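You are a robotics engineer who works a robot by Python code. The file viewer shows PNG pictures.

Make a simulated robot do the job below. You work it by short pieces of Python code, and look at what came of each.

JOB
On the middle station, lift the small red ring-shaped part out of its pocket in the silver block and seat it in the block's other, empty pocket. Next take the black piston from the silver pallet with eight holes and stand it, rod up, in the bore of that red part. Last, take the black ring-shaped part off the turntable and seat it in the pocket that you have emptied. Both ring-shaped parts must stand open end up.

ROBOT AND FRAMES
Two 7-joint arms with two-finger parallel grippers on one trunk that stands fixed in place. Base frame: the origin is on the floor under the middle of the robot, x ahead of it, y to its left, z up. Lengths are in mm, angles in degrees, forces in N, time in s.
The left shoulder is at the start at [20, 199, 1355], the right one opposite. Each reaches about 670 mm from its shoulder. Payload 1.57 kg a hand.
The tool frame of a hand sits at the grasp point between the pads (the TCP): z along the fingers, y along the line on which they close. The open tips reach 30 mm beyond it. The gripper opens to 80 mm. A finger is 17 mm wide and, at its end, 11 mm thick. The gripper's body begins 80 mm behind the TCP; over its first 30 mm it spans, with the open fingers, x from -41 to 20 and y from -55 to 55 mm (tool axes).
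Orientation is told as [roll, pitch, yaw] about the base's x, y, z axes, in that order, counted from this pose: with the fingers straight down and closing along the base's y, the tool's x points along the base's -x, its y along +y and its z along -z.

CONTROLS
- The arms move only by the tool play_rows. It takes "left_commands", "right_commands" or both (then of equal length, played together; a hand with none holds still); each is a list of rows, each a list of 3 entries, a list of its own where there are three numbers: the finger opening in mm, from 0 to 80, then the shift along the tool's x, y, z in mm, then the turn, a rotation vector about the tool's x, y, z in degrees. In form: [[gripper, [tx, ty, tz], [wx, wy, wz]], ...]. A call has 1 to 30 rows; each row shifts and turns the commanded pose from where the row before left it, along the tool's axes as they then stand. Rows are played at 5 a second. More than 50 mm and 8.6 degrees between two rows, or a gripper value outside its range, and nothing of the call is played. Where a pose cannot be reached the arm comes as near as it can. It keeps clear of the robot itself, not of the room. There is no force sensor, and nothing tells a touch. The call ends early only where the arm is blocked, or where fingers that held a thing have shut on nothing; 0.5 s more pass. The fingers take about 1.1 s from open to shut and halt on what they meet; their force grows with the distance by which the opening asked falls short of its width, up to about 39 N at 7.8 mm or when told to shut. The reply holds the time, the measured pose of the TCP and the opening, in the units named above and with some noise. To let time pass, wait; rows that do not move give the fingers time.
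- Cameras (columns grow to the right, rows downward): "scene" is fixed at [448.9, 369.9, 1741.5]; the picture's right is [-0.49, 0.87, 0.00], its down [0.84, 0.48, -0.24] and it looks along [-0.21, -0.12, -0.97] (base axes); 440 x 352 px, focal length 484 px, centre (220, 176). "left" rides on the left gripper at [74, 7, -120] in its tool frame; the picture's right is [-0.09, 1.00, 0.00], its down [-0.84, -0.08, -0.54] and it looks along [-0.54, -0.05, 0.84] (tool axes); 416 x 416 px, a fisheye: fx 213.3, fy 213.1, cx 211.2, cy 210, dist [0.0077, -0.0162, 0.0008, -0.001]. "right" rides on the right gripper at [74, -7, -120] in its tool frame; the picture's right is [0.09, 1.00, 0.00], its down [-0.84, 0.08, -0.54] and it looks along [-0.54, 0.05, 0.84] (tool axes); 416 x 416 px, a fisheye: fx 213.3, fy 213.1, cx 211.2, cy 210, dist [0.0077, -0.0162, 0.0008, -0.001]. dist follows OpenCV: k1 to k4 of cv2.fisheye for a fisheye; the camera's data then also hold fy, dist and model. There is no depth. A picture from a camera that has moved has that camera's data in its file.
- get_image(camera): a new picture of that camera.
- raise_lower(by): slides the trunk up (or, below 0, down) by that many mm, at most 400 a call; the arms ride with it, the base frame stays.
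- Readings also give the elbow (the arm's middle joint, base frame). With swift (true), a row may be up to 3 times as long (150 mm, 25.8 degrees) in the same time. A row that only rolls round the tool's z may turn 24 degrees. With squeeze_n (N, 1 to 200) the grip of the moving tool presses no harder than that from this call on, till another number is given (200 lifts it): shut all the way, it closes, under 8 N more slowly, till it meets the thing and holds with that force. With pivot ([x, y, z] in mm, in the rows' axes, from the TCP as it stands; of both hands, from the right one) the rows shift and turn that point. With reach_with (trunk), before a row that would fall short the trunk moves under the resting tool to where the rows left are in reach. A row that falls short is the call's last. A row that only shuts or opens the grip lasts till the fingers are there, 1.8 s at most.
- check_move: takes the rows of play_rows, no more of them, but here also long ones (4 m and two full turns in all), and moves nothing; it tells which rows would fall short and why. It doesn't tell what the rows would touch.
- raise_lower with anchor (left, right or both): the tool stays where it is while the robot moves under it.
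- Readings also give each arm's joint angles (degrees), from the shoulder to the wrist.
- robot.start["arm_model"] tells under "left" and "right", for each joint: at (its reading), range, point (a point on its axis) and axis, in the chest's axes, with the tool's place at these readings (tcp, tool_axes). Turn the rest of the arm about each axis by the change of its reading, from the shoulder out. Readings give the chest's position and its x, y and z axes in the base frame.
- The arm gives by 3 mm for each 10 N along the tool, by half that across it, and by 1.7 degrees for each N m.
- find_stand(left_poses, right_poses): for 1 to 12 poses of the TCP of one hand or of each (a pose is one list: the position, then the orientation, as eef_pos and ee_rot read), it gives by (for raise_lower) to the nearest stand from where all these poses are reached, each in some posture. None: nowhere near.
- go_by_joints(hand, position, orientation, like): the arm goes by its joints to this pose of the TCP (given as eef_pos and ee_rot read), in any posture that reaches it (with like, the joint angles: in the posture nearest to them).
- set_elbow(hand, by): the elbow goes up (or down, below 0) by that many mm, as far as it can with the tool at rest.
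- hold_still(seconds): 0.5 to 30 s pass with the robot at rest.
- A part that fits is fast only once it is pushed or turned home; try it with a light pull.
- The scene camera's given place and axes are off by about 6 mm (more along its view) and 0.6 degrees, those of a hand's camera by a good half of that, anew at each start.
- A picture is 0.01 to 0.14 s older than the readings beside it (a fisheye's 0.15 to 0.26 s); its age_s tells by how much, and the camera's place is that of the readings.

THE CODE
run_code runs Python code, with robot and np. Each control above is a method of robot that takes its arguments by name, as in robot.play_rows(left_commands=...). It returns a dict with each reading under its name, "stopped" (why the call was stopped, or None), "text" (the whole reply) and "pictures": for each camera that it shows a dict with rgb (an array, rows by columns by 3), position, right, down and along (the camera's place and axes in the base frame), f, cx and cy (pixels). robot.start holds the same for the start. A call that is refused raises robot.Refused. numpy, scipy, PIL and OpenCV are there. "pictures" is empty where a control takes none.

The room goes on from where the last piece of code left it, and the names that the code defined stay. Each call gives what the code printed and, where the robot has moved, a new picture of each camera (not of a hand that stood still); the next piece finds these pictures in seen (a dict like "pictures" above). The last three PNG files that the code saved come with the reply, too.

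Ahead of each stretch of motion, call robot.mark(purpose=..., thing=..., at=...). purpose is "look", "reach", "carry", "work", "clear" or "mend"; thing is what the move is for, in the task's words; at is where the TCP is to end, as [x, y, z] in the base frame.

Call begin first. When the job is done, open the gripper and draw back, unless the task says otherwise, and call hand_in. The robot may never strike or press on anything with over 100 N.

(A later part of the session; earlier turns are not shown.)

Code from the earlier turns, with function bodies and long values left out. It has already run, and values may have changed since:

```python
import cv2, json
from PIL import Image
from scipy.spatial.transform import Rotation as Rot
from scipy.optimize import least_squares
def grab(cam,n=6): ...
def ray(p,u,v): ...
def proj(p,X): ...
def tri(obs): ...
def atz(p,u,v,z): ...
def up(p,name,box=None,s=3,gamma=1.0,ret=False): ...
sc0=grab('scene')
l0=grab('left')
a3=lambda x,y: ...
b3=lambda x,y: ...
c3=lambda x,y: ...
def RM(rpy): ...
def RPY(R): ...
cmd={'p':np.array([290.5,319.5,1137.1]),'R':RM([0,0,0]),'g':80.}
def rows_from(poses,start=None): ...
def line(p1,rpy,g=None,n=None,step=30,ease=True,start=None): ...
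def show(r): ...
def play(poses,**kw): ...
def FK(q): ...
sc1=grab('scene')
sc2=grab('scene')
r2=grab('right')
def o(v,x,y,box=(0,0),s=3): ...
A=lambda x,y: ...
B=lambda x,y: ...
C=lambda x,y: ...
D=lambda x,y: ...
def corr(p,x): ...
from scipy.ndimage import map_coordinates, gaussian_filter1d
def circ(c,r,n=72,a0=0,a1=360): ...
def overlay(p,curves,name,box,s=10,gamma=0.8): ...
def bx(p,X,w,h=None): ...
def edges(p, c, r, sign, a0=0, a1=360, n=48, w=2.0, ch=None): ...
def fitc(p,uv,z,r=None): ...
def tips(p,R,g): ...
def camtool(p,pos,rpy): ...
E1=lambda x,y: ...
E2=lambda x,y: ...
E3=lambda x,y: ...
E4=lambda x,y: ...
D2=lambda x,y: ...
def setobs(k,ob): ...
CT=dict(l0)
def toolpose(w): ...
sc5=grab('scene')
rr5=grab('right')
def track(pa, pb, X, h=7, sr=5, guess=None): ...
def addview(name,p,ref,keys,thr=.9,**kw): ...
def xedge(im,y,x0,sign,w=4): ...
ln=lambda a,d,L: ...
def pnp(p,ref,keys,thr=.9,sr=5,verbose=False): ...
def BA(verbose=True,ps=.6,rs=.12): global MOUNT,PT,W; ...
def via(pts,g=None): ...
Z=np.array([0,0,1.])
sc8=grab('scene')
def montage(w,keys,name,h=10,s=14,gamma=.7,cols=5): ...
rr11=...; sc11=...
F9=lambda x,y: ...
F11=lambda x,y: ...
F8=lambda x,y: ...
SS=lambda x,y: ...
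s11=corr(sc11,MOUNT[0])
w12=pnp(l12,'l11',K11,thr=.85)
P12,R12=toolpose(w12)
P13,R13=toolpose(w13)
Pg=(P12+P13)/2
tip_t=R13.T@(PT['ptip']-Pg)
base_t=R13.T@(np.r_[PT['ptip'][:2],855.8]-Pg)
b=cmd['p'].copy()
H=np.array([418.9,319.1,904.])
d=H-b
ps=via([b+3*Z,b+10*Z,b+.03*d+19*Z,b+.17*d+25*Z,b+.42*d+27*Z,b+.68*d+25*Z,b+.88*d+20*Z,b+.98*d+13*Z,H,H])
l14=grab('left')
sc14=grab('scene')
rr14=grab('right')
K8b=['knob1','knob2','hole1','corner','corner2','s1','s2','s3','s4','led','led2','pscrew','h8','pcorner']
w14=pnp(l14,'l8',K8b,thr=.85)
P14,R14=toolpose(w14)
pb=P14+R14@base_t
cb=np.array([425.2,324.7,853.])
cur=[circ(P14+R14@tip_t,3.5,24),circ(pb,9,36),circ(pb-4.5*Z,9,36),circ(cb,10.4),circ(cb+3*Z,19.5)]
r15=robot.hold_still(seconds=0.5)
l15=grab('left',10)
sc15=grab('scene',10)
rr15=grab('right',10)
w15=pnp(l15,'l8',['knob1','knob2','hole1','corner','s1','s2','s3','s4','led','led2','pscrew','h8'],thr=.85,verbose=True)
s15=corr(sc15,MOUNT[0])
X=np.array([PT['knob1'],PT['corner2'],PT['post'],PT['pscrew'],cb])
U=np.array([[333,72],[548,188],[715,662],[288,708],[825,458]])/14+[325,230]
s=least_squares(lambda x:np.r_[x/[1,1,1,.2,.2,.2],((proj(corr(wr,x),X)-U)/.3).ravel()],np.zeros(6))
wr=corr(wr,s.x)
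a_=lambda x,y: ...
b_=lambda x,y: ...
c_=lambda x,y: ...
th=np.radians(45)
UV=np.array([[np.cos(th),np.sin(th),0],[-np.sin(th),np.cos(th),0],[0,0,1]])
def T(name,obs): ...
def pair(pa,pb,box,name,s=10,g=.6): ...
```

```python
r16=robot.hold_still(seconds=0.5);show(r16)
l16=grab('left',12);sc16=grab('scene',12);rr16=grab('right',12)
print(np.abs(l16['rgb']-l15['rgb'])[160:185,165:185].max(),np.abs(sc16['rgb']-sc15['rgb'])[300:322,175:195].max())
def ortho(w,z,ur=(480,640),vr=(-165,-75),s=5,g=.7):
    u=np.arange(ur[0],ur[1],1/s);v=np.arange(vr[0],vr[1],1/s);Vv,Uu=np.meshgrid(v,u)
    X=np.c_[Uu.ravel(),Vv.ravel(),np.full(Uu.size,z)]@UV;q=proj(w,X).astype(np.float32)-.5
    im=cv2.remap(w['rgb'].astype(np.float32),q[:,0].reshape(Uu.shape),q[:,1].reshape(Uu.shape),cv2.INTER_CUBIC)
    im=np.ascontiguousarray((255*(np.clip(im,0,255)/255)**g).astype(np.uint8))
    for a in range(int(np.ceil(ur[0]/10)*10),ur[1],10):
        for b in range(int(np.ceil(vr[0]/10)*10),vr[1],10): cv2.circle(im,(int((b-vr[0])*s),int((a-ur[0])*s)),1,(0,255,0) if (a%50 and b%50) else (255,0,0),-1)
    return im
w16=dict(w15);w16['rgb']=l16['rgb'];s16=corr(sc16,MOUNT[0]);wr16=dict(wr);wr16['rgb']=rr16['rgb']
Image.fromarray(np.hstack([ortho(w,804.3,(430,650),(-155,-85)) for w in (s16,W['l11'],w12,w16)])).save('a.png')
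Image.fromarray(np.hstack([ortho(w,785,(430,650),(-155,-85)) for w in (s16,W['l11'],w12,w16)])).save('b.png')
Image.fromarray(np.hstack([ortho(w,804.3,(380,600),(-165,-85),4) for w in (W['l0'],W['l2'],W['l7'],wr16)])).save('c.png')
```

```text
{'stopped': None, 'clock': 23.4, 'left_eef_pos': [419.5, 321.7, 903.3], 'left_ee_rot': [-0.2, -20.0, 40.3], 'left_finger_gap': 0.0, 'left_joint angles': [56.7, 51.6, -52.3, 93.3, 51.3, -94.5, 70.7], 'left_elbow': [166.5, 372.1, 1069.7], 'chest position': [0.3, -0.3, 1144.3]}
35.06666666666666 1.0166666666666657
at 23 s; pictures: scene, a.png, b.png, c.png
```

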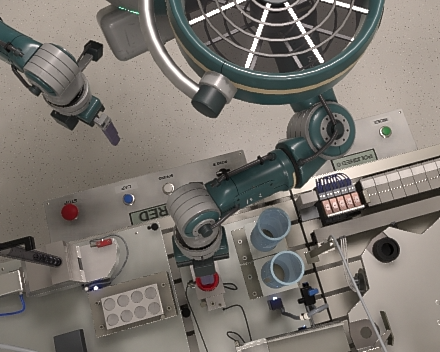

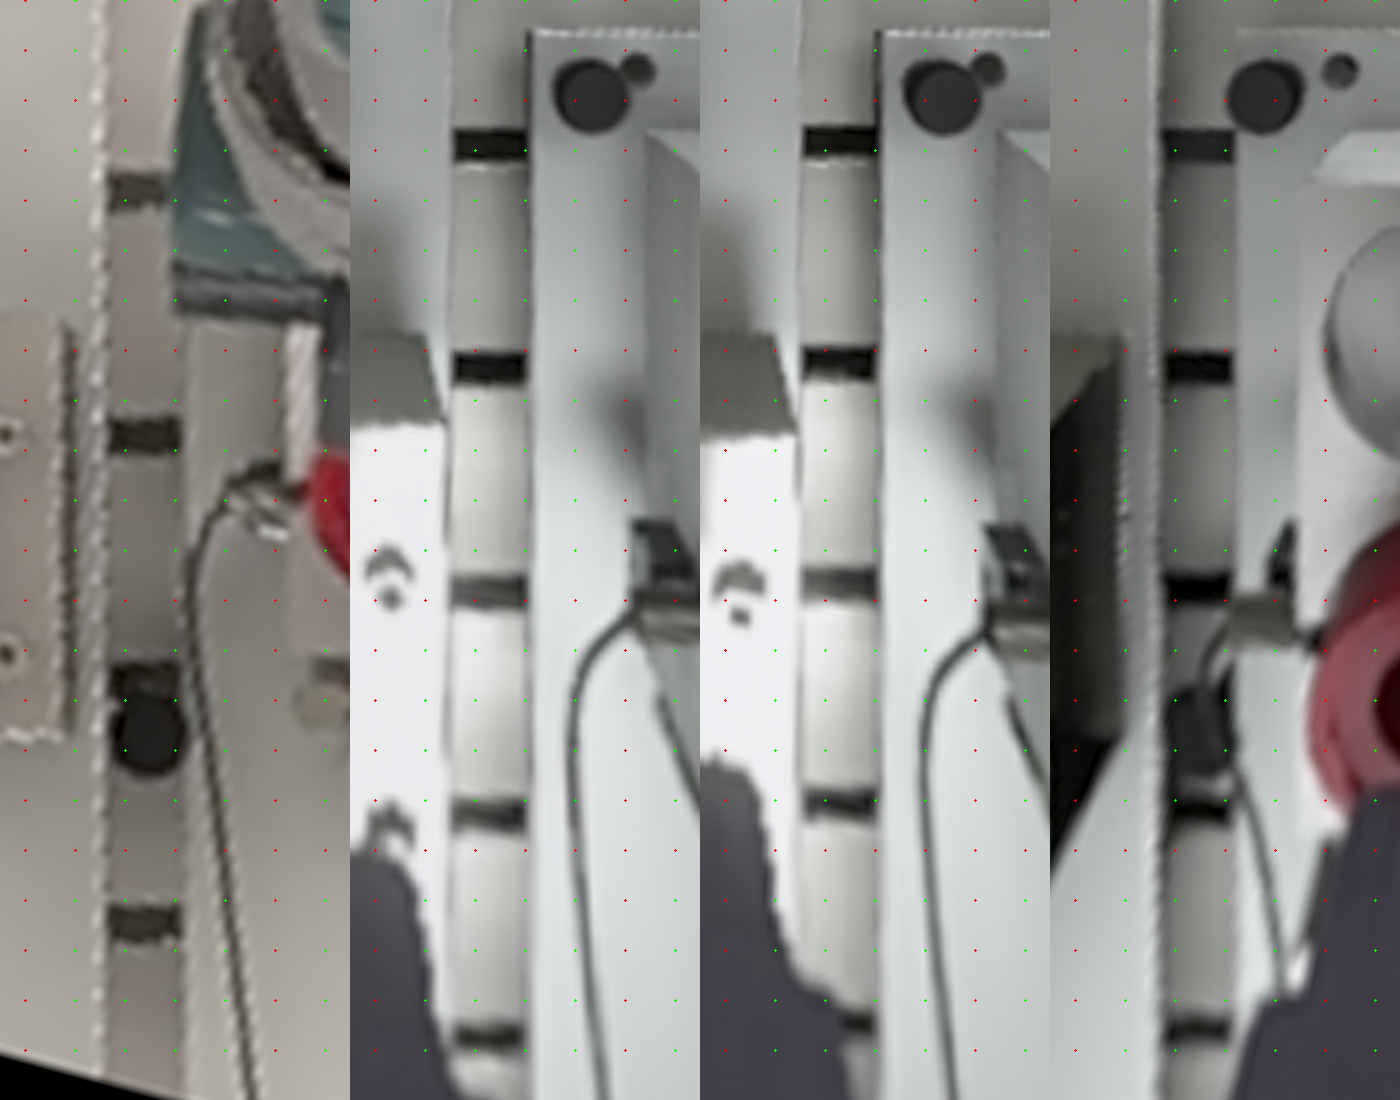

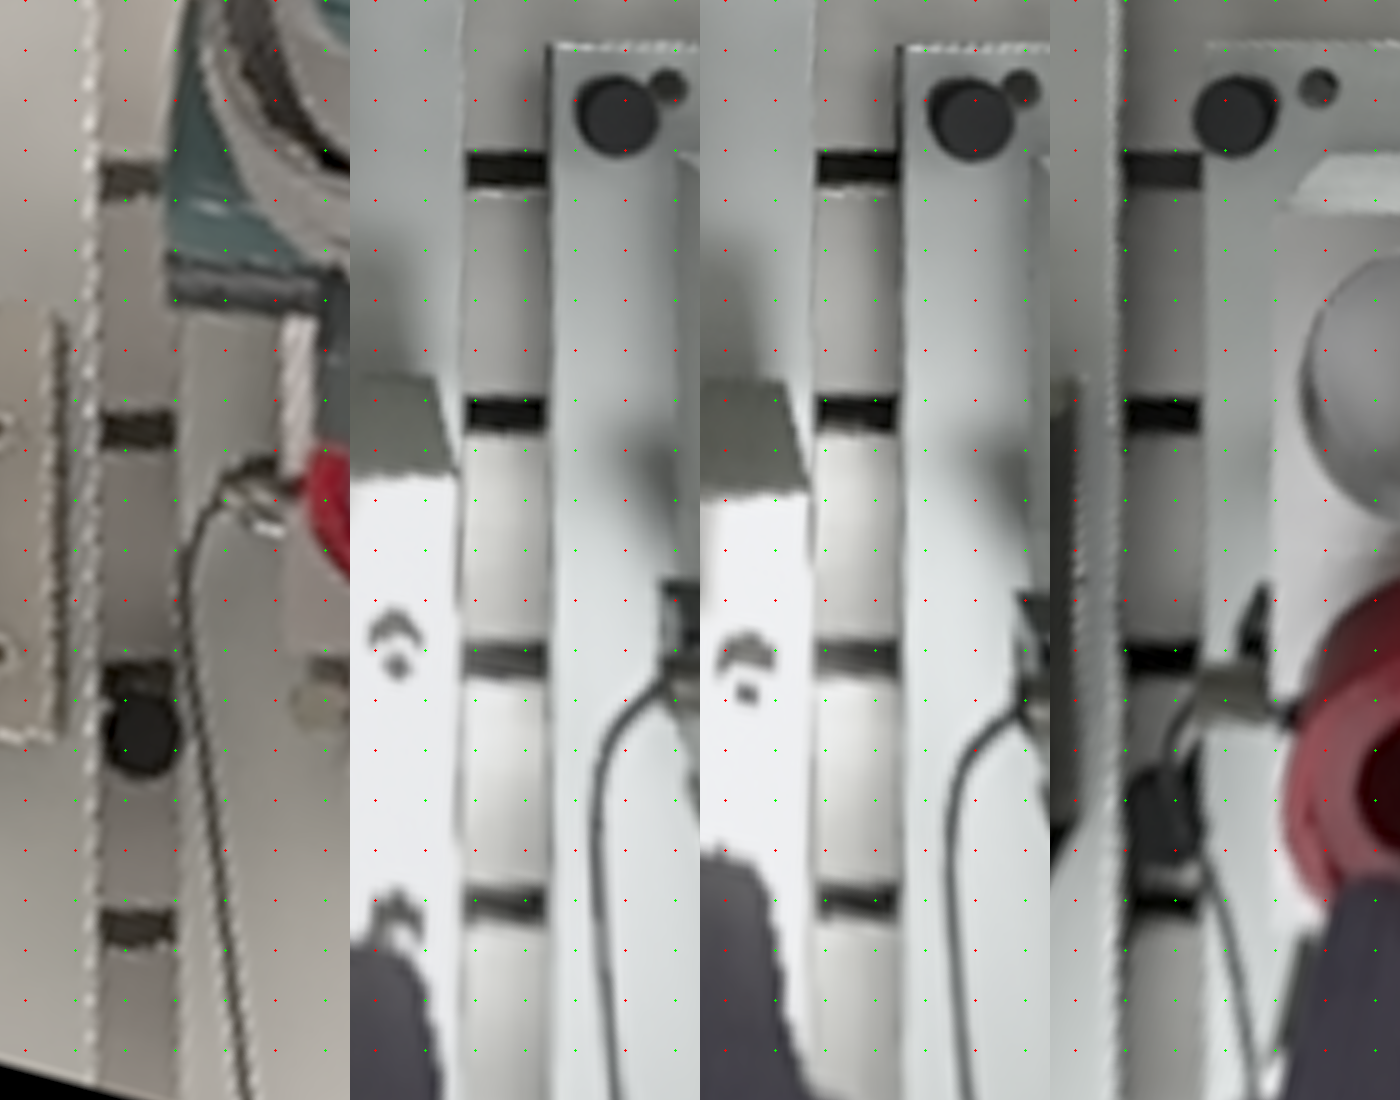

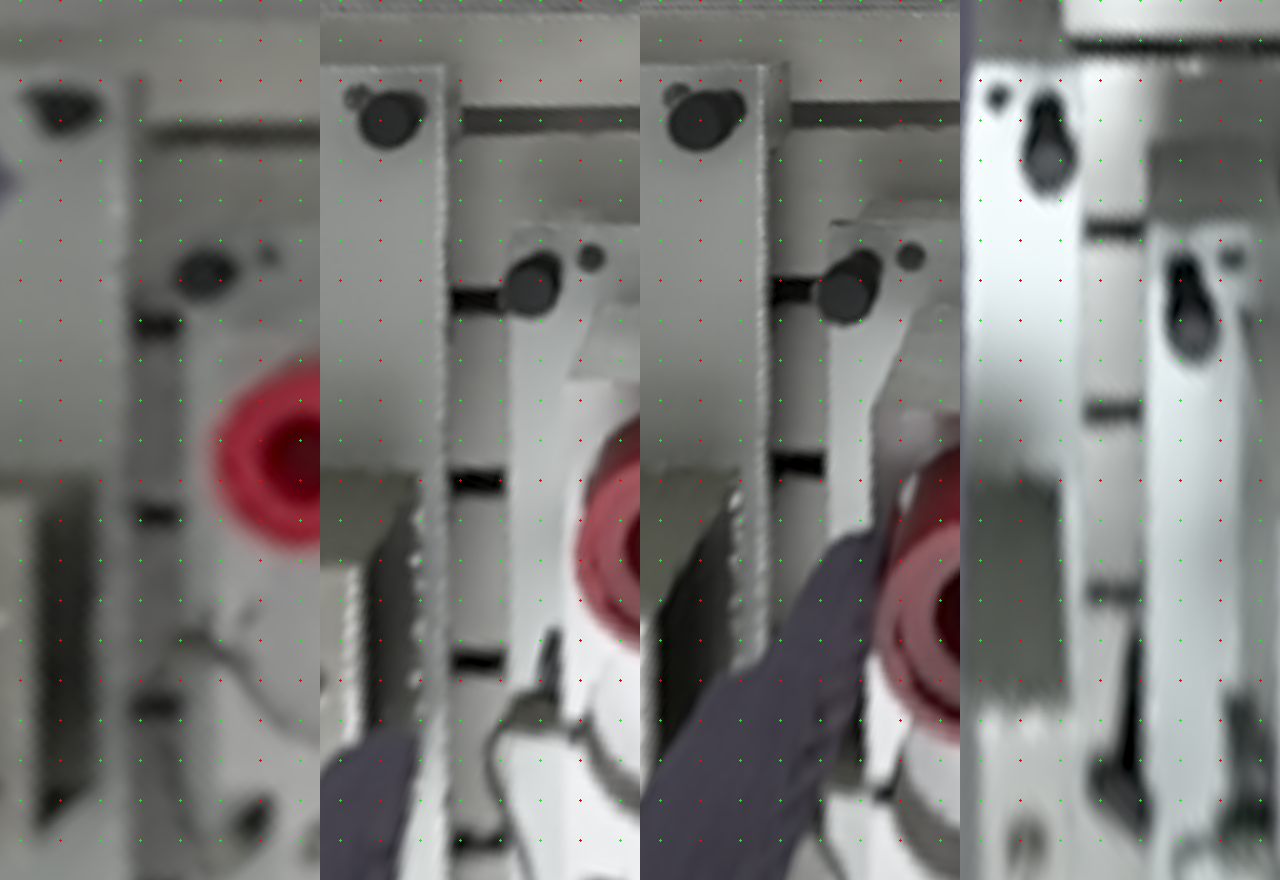

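```python
def rays(p,uv):
    x=(uv[:,0]-p['cx'])/p['f'];y=(uv[:,1]-p['cy'])/p.get('fy',p['f'])
    if p.get('model')=='fisheye':
        td=np.hypot(x,y);k=p['dist'];t=td.copy()
        for i in range(12): t=td/(1+k[0]*t**2+k[1]*t**4+k[2]*t**6+k[3]*t**8)
        d=np.c_[np.sin(t)*x/td,np.sin(t)*y/td,np.cos(t)]
    else: d=np.c_[x,y,np.ones_like(x)]
    d=d@np.array([p['right'],p['down'],p['along']]);return d/np.linalg.norm(d,axis=1)[:,None]
def hitcyl(o,D,F,a,r,s0,s1):
    oc=o-F;da=D@a;oa=oc@a;Dp=D-da[:,None]*a;op=oc-oa*a
    A_=(Dp**2).sum(1);B_=Dp@op;C_=op@op-r*r;disc=B_**2-A_*C_;sq=np.sqrt(np.maximum(disc,0))
    t0=(-B_-sq)/A_;t1=(-B_+sq)/A_;ta=(s0-oa)/da;tb=(s1-oa)/da
    lo=np.maximum(t0,np.minimum(ta,tb));hi=np.minimum(t1,np.maximum(ta,tb))
    return np.where((disc>0)&(lo<hi),lo,np.inf),t0<np.minimum(ta,tb)
def pcurves(F,a,R=8,h=4.5,r=3.5,L=24.5):
    a=a/np.linalg.norm(a);e1=np.cross(a,[0.3,1,0.1]);e1/=np.linalg.norm(e1);e2=np.cross(a,e1);t=np.linspace(0,2*np.pi,48)
    cc=lambda s,rr:F+a*s+rr*(np.cos(t)[:,None]*e1+np.sin(t)[:,None]*e2)
    return [cc(0,R),cc(h,R),np.vstack([cc(s,r)[::4] for s in np.linspace(h,L,5)])]
from scipy.ndimage import gaussian_filter
class PV:
    def __init__(s,w,bgw,box,blur,zbg=None,ss=5):
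        s.w=w;s.box=box;s.ss=ss;s.blur=blur
        xs=box[0]+(np.arange((box[2]-box[0])*ss)+.5)/ss;ys=box[1]+(np.arange((box[3]-box[1])*ss)+.5)/ss
        X,Y=np.meshgrid(xs,ys);s.sh=X.shape;s.D=rays(w,np.c_[X.ravel(),Y.ravel()])@UV.T;s.o=UV@w['position']
        s.img=w['rgb'][box[1]:box[3],box[0]:box[2]].mean(2)
        s.bg=bgw[box[1]:box[3],box[0]:box[2]].mean(2)
        s.tp=(804.3-s.o[2])/s.D[:,2];vv=s.o[1]+s.tp*s.D[:,1];s.tp=np.where((vv>-134.5)&(vv<-118.5),np.inf,s.tp)
    def cover(s,F,a,R,h,L):
        t1,cap=hitcyl(s.o,s.D,F,a,R,0,h);t2,_=hitcyl(s.o,s.D,F,a,3.5,h,L)
        t=np.minimum(t1,t2);vis=(t<s.tp)&np.isfinite(t);out=[]
        for m in (vis&(t1<=t2)&cap,vis&(t1<=t2)&~cap,vis&(t2<t1)):
            m=gaussian_filter(m.reshape(s.sh).astype(float),s.blur*s.ss);out.append(m[s.ss//2::s.ss,s.ss//2::s.ss])
        return out
    def render(s,*a):
        c=s.cover(*a);tot=sum(c);Am=np.stack([s.bg*(1-tot)]+c,-1).reshape(-1,4)
        lam=np.array([0,.7,.7,.7]);k=np.linalg.lstsq(np.vstack([Am,np.diag(lam)]),np.r_[s.img.ravel(),lam*[0,30,30,15]],rcond=None)[0]
        return (Am@k).reshape(s.img.shape)
Fuv=np.array([578,-126,807.]);auv=np.array([-.35,.3,-.89]);auv/=np.linalg.norm(auv)
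hw=UV.T@np.array([575,-125,801.])
pv=[PV(s16,sc8['rgb'],bx(s16,hw,9),.5),PV(wr16,rr11['rgb'],bx(wr16,hw,11),.65)]
def unpack(x): a=np.array([x[3],x[4],-1.]);return np.array(x[:3]),a/np.linalg.norm(a),x[5],x[6],x[6]+20
from scipy.optimize import minimize
def cost(x): return sum(((p.render(*unpack(x))-p.img)**2).sum() for p in pv)/25+((x[6]-4.5)/.3)**2
x0=np.array([578,-126,807,-.39,.34,8,4.5])
s=minimize(cost,x0,method='Nelder-Mead',options=dict(maxfev=1500,initial_simplex=np.vstack([x0,x0+np.diag([1,1,1.5,.15,.15,.4,.5])])))
print(s.x.round(2),s.fun);Fuv,auv,R_,h_,L_=unpack(s.x);print(auv.round(2),'tip',(Fuv+auv*L_).round(1))
cur=pcurves(UV.T@Fuv,UV.T@auv,R_,h_,3.5,L_)
Image.fromarray(np.vstack([np.hstack([overlay(w,cc,None,bx(w,hw,h),450//(2*h),.5) for w,h in [(s16,9),(wr16,9),(w16,15)]]) for cc in (cur,[])])).save('a.png')
```

```text
[ 577.78 -125.78  807.21   -0.36    0.39    8.21    4.72] 2961.360540952289
[-0.32  0.34 -0.88] tip [ 570.  -117.3  785.4]
at 23 s; pictures: a.png
```

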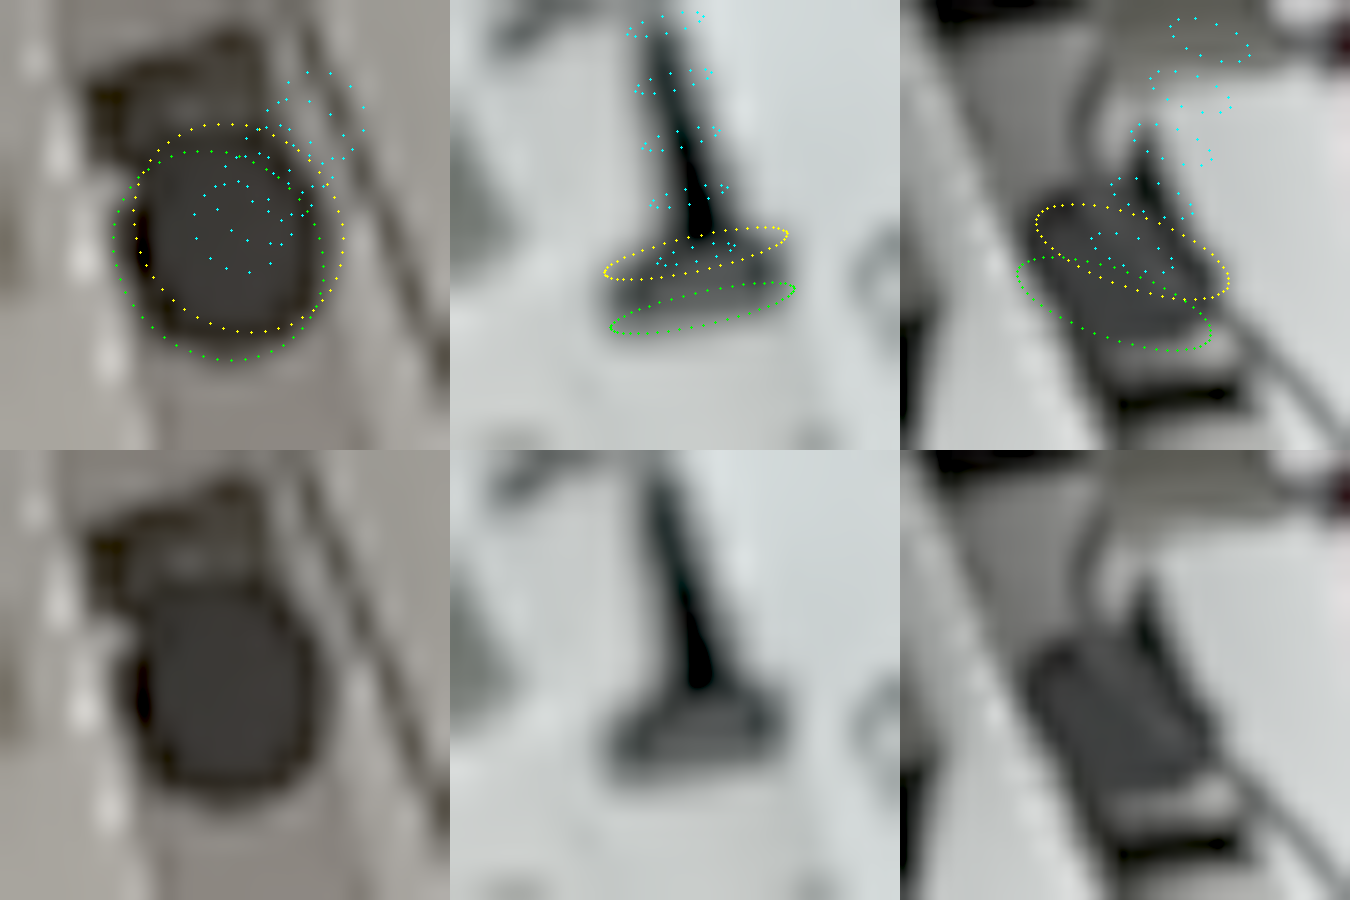

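```python
Image.fromarray(np.hstack([up(sc0,None,(50,50,100,110),12,.7,True),up(sc16,None,(85,100,135,160),12,.7,True)])).save('a.png')
Image.fromarray(np.hstack([up(rr16,None,(100,160,170,260),10,.55,True),up(rr16,None,(250,165,320,265),10,.55,True)])).save('b.png')
Image.fromarray(np.hstack([up(l0,None,(0,190,30,250),12,.6,True),up(sc1,None,(145,185,240,245),12,.7,True)])).save('c.png')
```

```text
at 23 s; pictures: a.png, b.png, c.png
```

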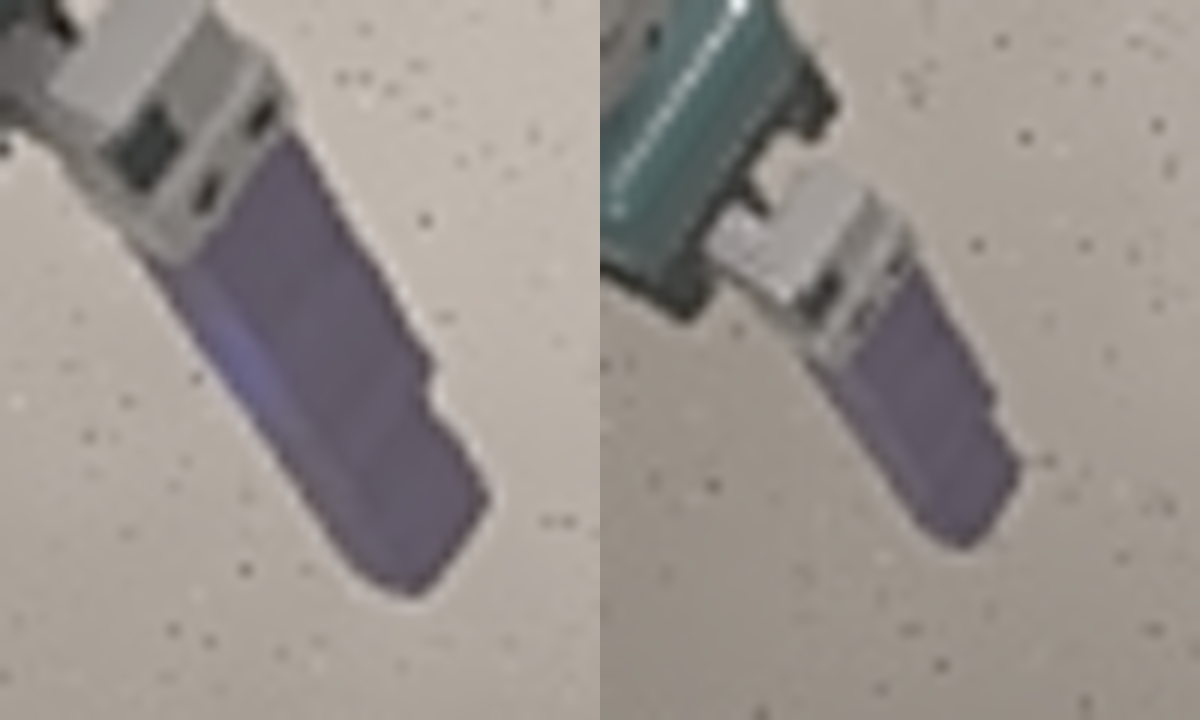

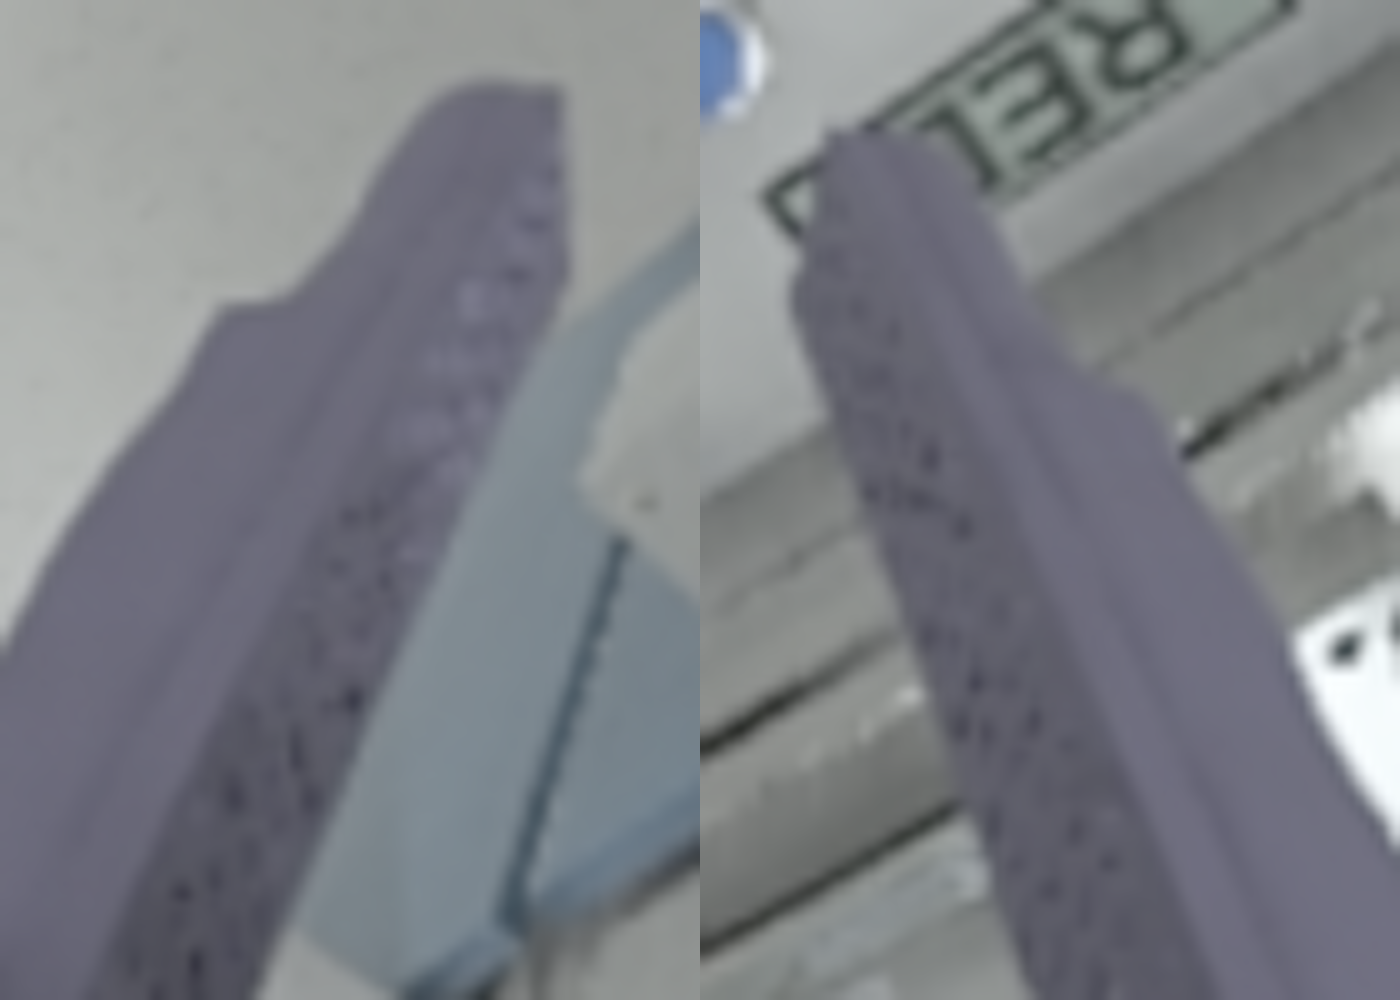

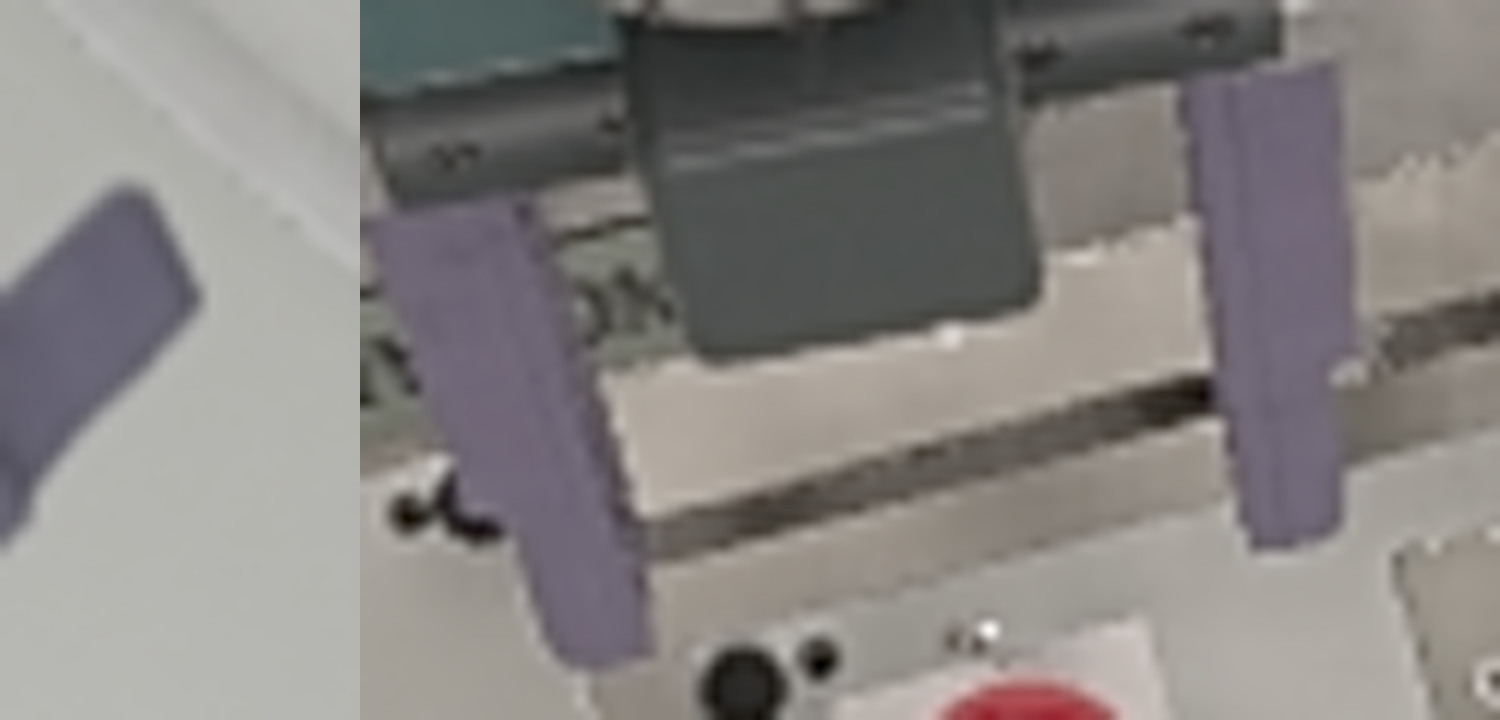

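```python
def regr(p,ref,keys=('knob1','knob2','corner','hole2'),h=6):
    # register a picture of the (still) right camera on the reference view
    w=dict(ref);w['rgb']=p['rgb'];d=[]
    for k in keys:
        u,q=track(ref,w,PT[k],h=h,sr=2);d.append(u-proj(ref,PT[k])[0])
    d=np.median(d,0);w['cx']=w['cx']+d[0];w['cy']=w['cy']+d[1];print('shift',d.round(2));return w
def fingers(P,R,g,off=(0,0,0),zs=22):
    out=[];off=np.array(off,float)
    for s in (-1,1):
        for x in (-8.5,8.5):
            for z in np.arange(30-zs,30.1,2): out.append([x,s*g/2,z])
            for y in np.arange(0,7.1,1.5): out.append([x,s*(g/2+y),30])
            for a in np.radians([22,45,67]): out.append([x,s*(g/2+7+4*np.sin(a)),26+4*np.cos(a)])
            for z in np.arange(30-zs,26.1,2): out.append([x,s*(g/2+11),z])
        for x in np.linspace(-8.5,8.5,9): out.append([x,s*g/2,30])
    return P+(np.array(out)+off)@R.T
ct=corr(CT,MOUNT[1]);dv=np.array([8.9,0,29.6])-ct['position'];dv[1]=0;dv/=np.linalg.norm(dv);print(ct['position'],dv)
P5,R5=toolpose(W['l5']);P3,R3=toolpose(W['l3']);P2,R2=toolpose(W['l2']);P16,R16=toolpose(w16)
o0=np.array([.4,0,-.4])
ims=[];ims2=[]
for P_,Rr,g,rp,sp in [(P5,R5,50.1,rr5,sc5),(P2,R2,62,r2,sc2),(P16,R16,0,rr16,sc16)]:
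    w=regr(rp,W['r2']);cur=[fingers(P_,Rr,g,o0),fingers(P_,Rr,g,o0-5*dv)];c_0=P_+Rr@[0,0,25]
    ims.append(overlay(w,cur,None,bx(w,c_0,22),11,.6));s_=corr(sp,MOUNT[0]);ims2.append(overlay(s_,cur,None,bx(s_,P_+Rr@[0,g/2+5,25],11),22,.7))
Image.fromarray(np.vstack([np.hstack(ims),np.hstack(ims2)])).save('a.png')
w=regr(rr5,W['r2']);overlay(w,[fingers(P5,R5,50.1,o0)],'b.png',(356,226,406,266),26,.6)
overlay(W['l3'],[fingers(P3,R3,62,o0)],'c.png',(145,160,285,215),10,.55);
```

```text
[  74.7687461     4.35311942 -121.90879939] [-0.39870247  0.          0.91708034]
shift [ 0.07 -0.25]
shift [0. 0.]
shift [-0.14  0.06]
shift [ 0.07 -0.25]
at 23 s; pictures: a.png, b.png, c.png
```

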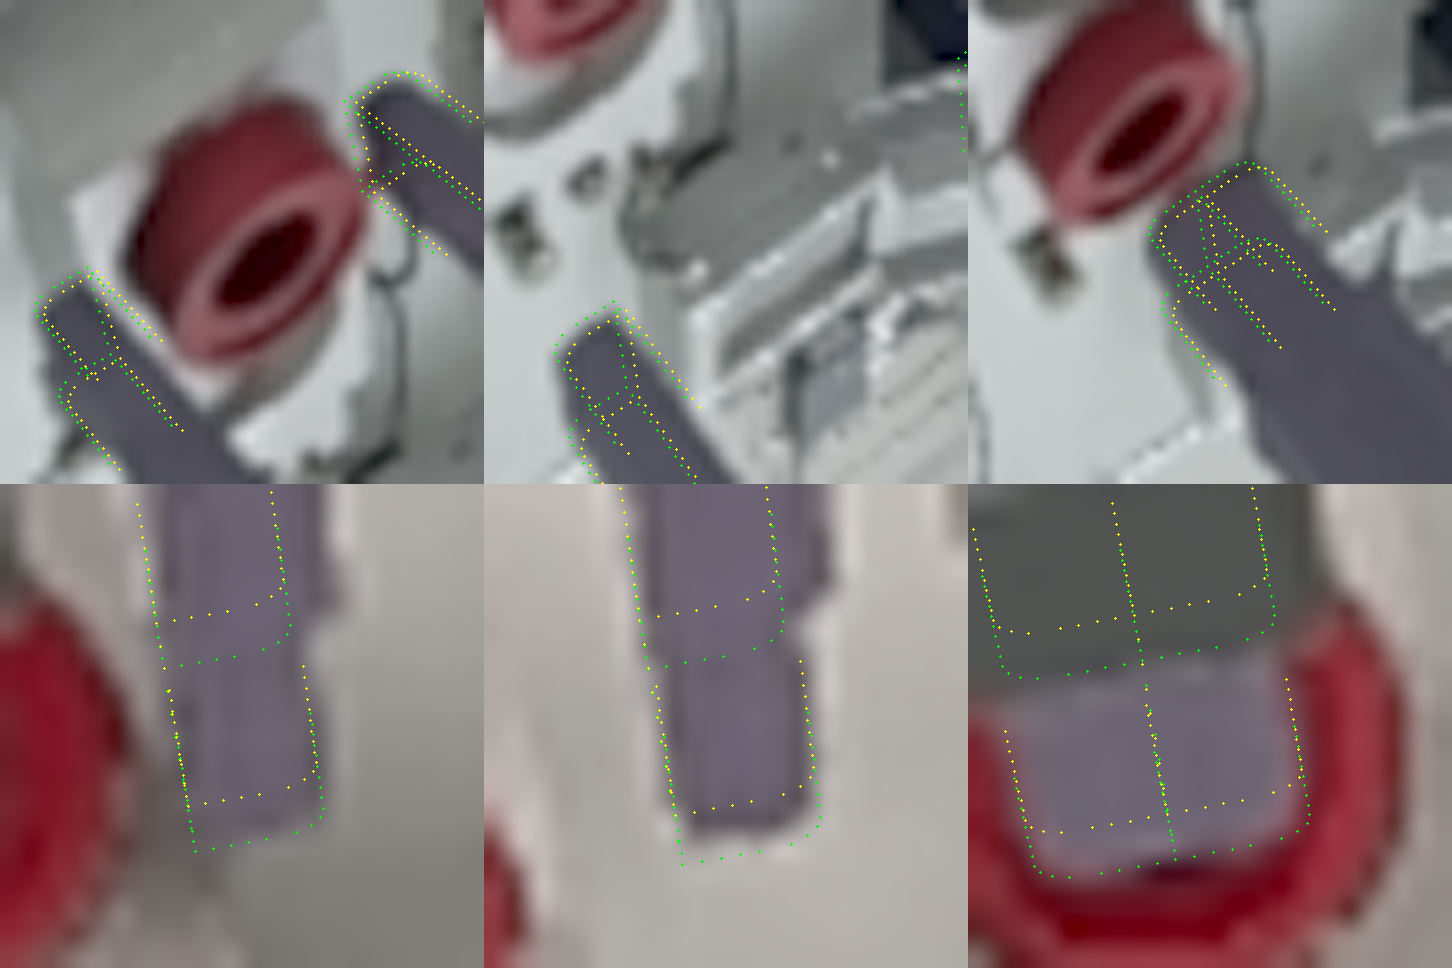

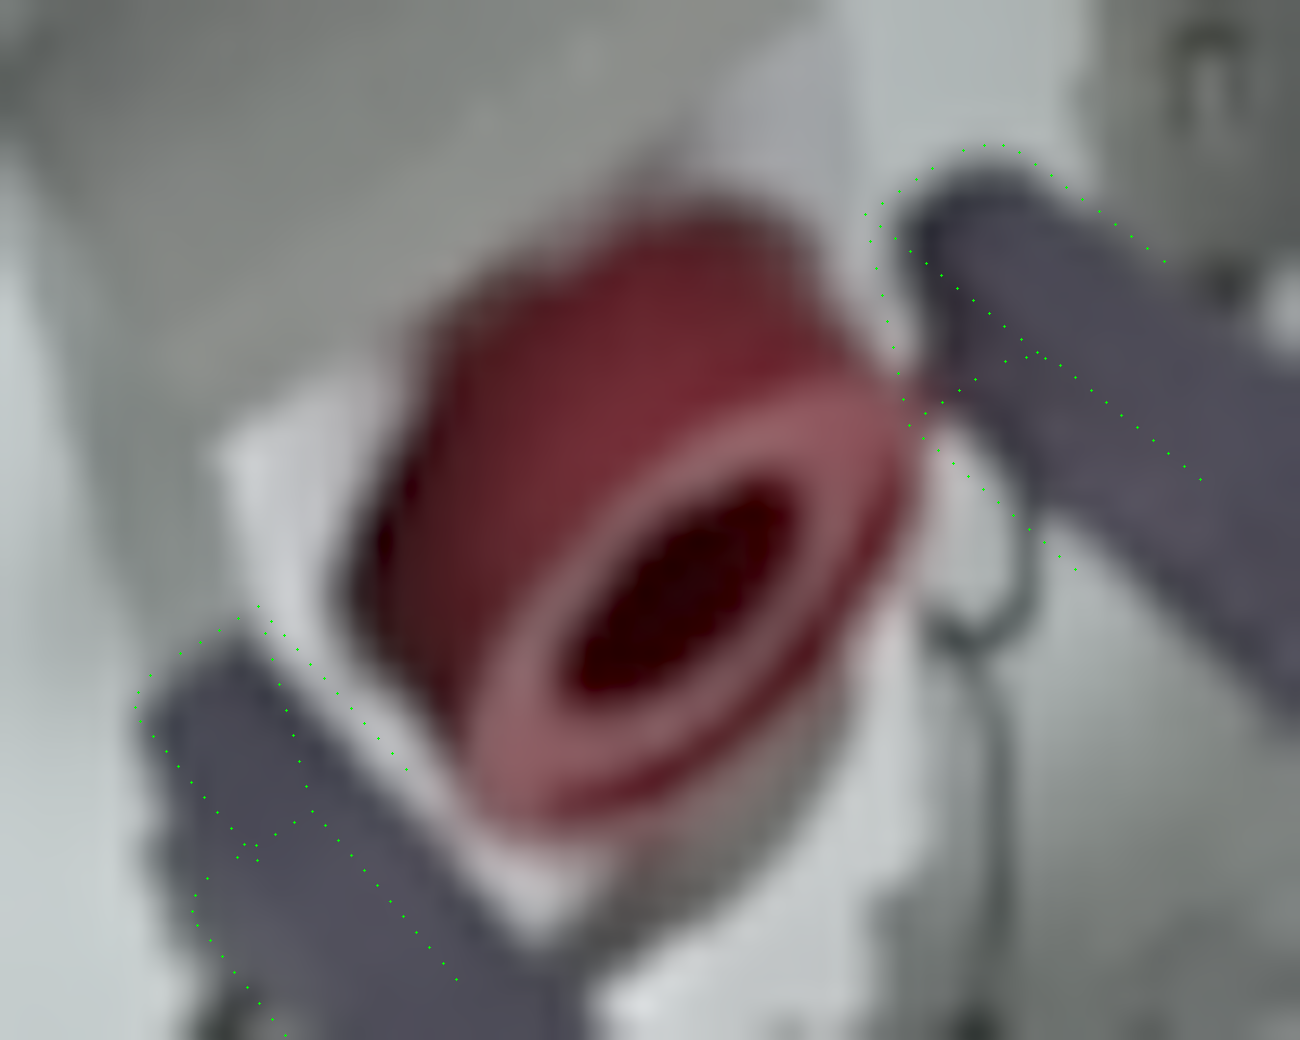

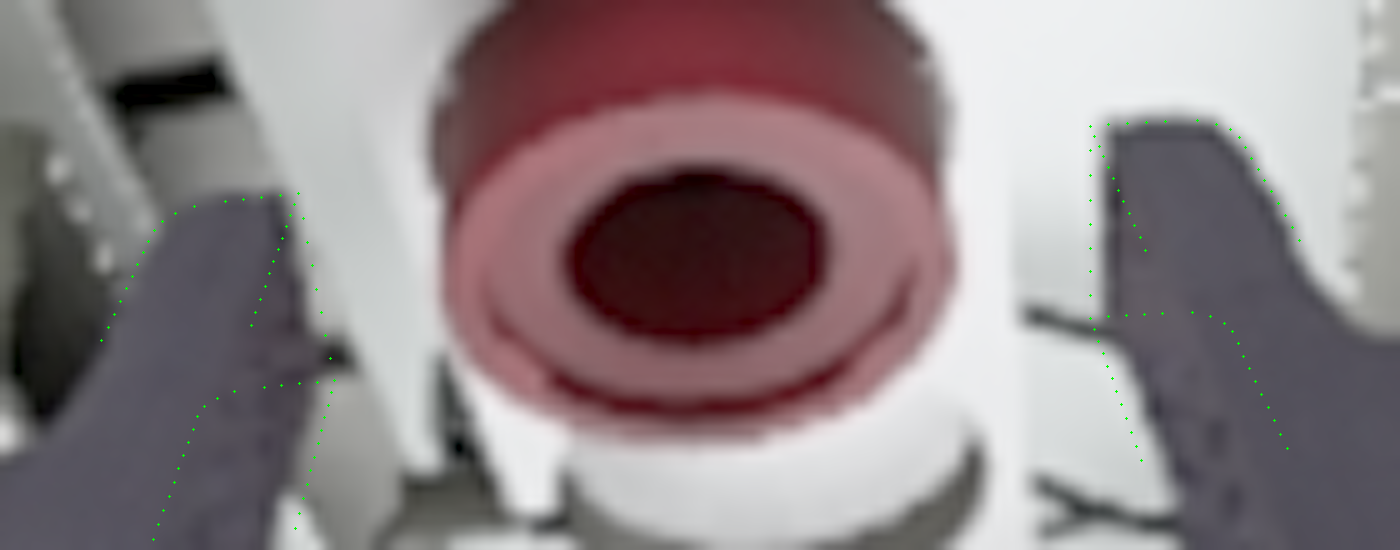

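```python
cmd['p']=np.array([419.5,321.7,903.3]);cmd['R']=RM([-0.25,-20.0,40.3]);cmd['g']=0
def zpose(tipuv,beta,alpha=0.,yaw=135.):
    R=Rot.from_rotvec(np.radians(-alpha)*UV[1]).as_matrix()@RM([0,beta,yaw])
    return UV.T@np.array(tipuv,float)-R@[0,0,29.3],R
for be,al in [(22,0),(22,2),(25,0),(18,0)]:
    p,R=zpose([571.5,-129,802],be,al);print(be,al,'z',(UV@R[:,2]).round(2),'x',(UV@R[:,0]).round(2),p.round(1),RPY(R).round(1))
    for dz in [20,35,50,70,110]:
        q=p+[0,0,dz];Wc=q-210*R[:,2];st={'p':cmd['p']+[0,0,50],'R':cmd['R'],'g':0}
        ps=[(st['p'],st['R'],0)]+line(p+[0,0,120],RPY(R),34,n=14,ease=False,start=st)+[(q,R,34)]
        c_=robot.check_move(left_commands=rows_from(ps));print('  ',dz,np.linalg.norm(Wc-[20,199,1144.5]).round(1),c_['text'][:260])
print(c_.keys())
# cable: trace it in the scene picture and in view l11
def trace(w,z,us,v0):
    out=[]
    for u in us:
        vs=np.arange(v0-4,v0+4,.1);q=proj(w,np.c_[np.full_like(vs,u),vs,np.full_like(vs,z)]@UV);val=map_coordinates(w['rgb'].mean(2),[q[:,1]-.5,q[:,0]-.5],order=3);i=val.argmin();v0=vs[i];out.append(q[i])
    return np.array(out)
ca=trace(s11,804.3,np.arange(535,640,5),-113.5);cb_=trace(W['l11'],804.3,np.arange(560,680,1),-108)
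for q in ca[::2]:
    res=[tri([(s11,*q),(W['l11'],*k)]) for k in cb_];res=[x for x in res if 795<x[0][2]<850];b_r=min(res,key=lambda x:x[1][0]);print((UV@b_r[0]).round(1),b_r[1][0])
```

```text
22 0 z [-0.   -0.37 -0.93] x [-0.   -0.93  0.37] [487.6 320.7 829.2] [  0.  22. 135.]
   20 459.6 every row is in reach
   35 456.6 every row is in reach
   50 454.0 every row is in reach
   70 451.3 every row is in reach
   110 448.6 every row is in reach
22 2 z [ 0.03 -0.37 -0.93] x [-0.01 -0.93  0.37] [486.9 320.  829.1] [ -2.2  22.  134.2]
   20 452.6 every row is in reach
   35 449.5 every row is in reach
   50 446.9 every row is in reach
   70 444.2 every row is in reach
   110 441.4 every row is in reach
25 0 z [-0.   -0.42 -0.91] x [-0.   -0.91  0.42] [486.6 321.7 828.6] [  0.  25. 135.]
   20 456.7 every row is in reach
   35 453.5 every row is in reach
   50 450.7 every row is in reach
   70 447.8 every row is in reach
   110 444.6 every row is in reach
18 0 z [-0.   -0.31 -0.95] x [ 0.   -0.95  0.31] [488.9 319.3 829.9] [  0.  18. 135.]
   20 464.3 every row is in reach
   35 461.5 every row is in reach
   50 459.1 every row is in reach
   70 456.7 every row is in reach
   110 454.5 every row is in reach
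dict_keys(['stopped', 'text', 'every row is in reach', 'pictures'])
[ 536.7 -113.1  834.2] 1.3
[ 545.7 -115.2  828.9] 0.1
[ 555.4 -115.4  824.6] 0.1
[ 565.3 -118.1  836.1] 0.0
[ 574.9 -117.4  838.2] 0.0
[ 584.5 -117.   839.3] 0.0
[ 593.9 -116.7  846.6] 0.0
[ 603.4 -116.   847.2] 0.0
[ 612.6 -116.5  849. ] 1.2
[ 622.1 -115.5  846.1] 1.9
[ 631.8 -114.5  839.9] 2.9
at 23 s; pictures: scene
```

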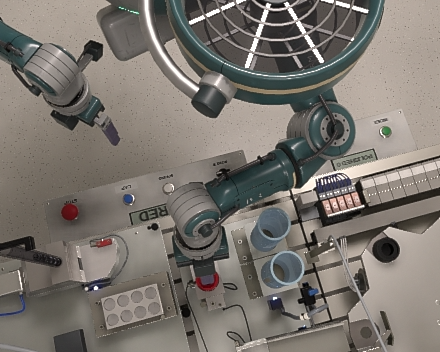

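```python
T('blue sensor',[(W['l11'],321/3,626/3),(W['l1'],331/3,454/3),(W['l8'],164/3,685/3)])
def trap(n,k=2):
    v=np.minimum(np.minimum(np.arange(1,n+1),np.arange(n,0,-1)),k+1).astype(float);return np.cumsum(v)/v.sum()
def move(p1,R1,g=None,n=8,arc=0,k=2,start=None,still=True):
    st=start or cmd;p0,Q0=st['p'],st['R'];g=st['g'] if g is None else g;w=Rot.from_matrix(Q0.T@R1).as_rotvec()
    out=[(p0+(np.array(p1)-p0)*s+arc*np.sin(np.pi*s)*Z,Q0@Rot.from_rotvec(w*s).as_matrix(),g) for s in trap(n,k)]
    return out+out[-1:]*still
TUBES=[np.array([307.2,378.3]),np.array([355.3,426.8])]
def clearance(q,cz):
    _,_,P=FK(q);P=P+[0,0,cz];Wc=P[5];a=P[4]-Wc;a/=np.linalg.norm(a);h=P[6]-Wc;h/=np.linalg.norm(h)
    def dist(X): return min(np.hypot(max(0,np.linalg.norm(X[:2]-t)-25),max(0,X[2]-1009)) for t in TUBES)
    ax=(Wc-P[1]);L=np.linalg.norm(ax);ax/=L;e=P[3]-P[1];e-=ax*(e@ax);lf=np.cross(Z,ax);lf/=np.linalg.norm(lf)
    return dict(fore=round(min(dist(Wc+a*t) for t in range(0,230,5)),1),hand=round(min(dist(Wc+h*t) for t in range(0,130,5)),1),ext=L.round(1),swivel=np.degrees(np.arctan2(e@np.cross(ax,lf),e@lf)).round(1),W=Wc.round(0))
p,R=zpose([574,-129,872],22,0)
ps=move(p,R,28,n=16,arc=18)
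c_=robot.check_move(left_commands=rows_from(ps));print(c_['text'])
robot.mark(purpose='mend',thing='black piston',at=list(p))
r17=play(ps,squeeze_n=200)
print(clearance(r17['left_joint angles'],r17['chest position'][2]))
l17=grab('left');sc17=grab('scene');rr17=grab('right')
up(l17,'a.png',s=3,gamma=.8);up(sc17,'b.png',(130,150,370,352),5,.8)
```

```text
blue sensor [660.4 184.9 831.5] uv [ 597.7 -336.2  831.5] [0.3, 0.9, 0.7]
every row is in reach
{'stopped': None, 'clock': 27.0, 'left_eef_pos': [487.9, 322.0, 898.8], 'left_ee_rot': [0.3, 22.1, 135.1], 'left_finger_gap': 28.1, 'left_joint angles': [66.1, 32.8, -28.3, 36.4, 57.8, -86.1, 124.1], 'left_elbow': [216.4, 318.4, 1080.2], 'chest position': [0.3, -0.3, 1144.3]}
cmd [489.33 322.42 899.17] [  0.  22. 135.] 28
{'fore': np.float64(63.0), 'hand': np.float64(92.3), 'ext': np.float64(453.4), 'swivel': np.float64(-51.0), 'W': array([ 433.,  379., 1092.])}
at 27 s; pictures: scene, left, a.png, b.png
```

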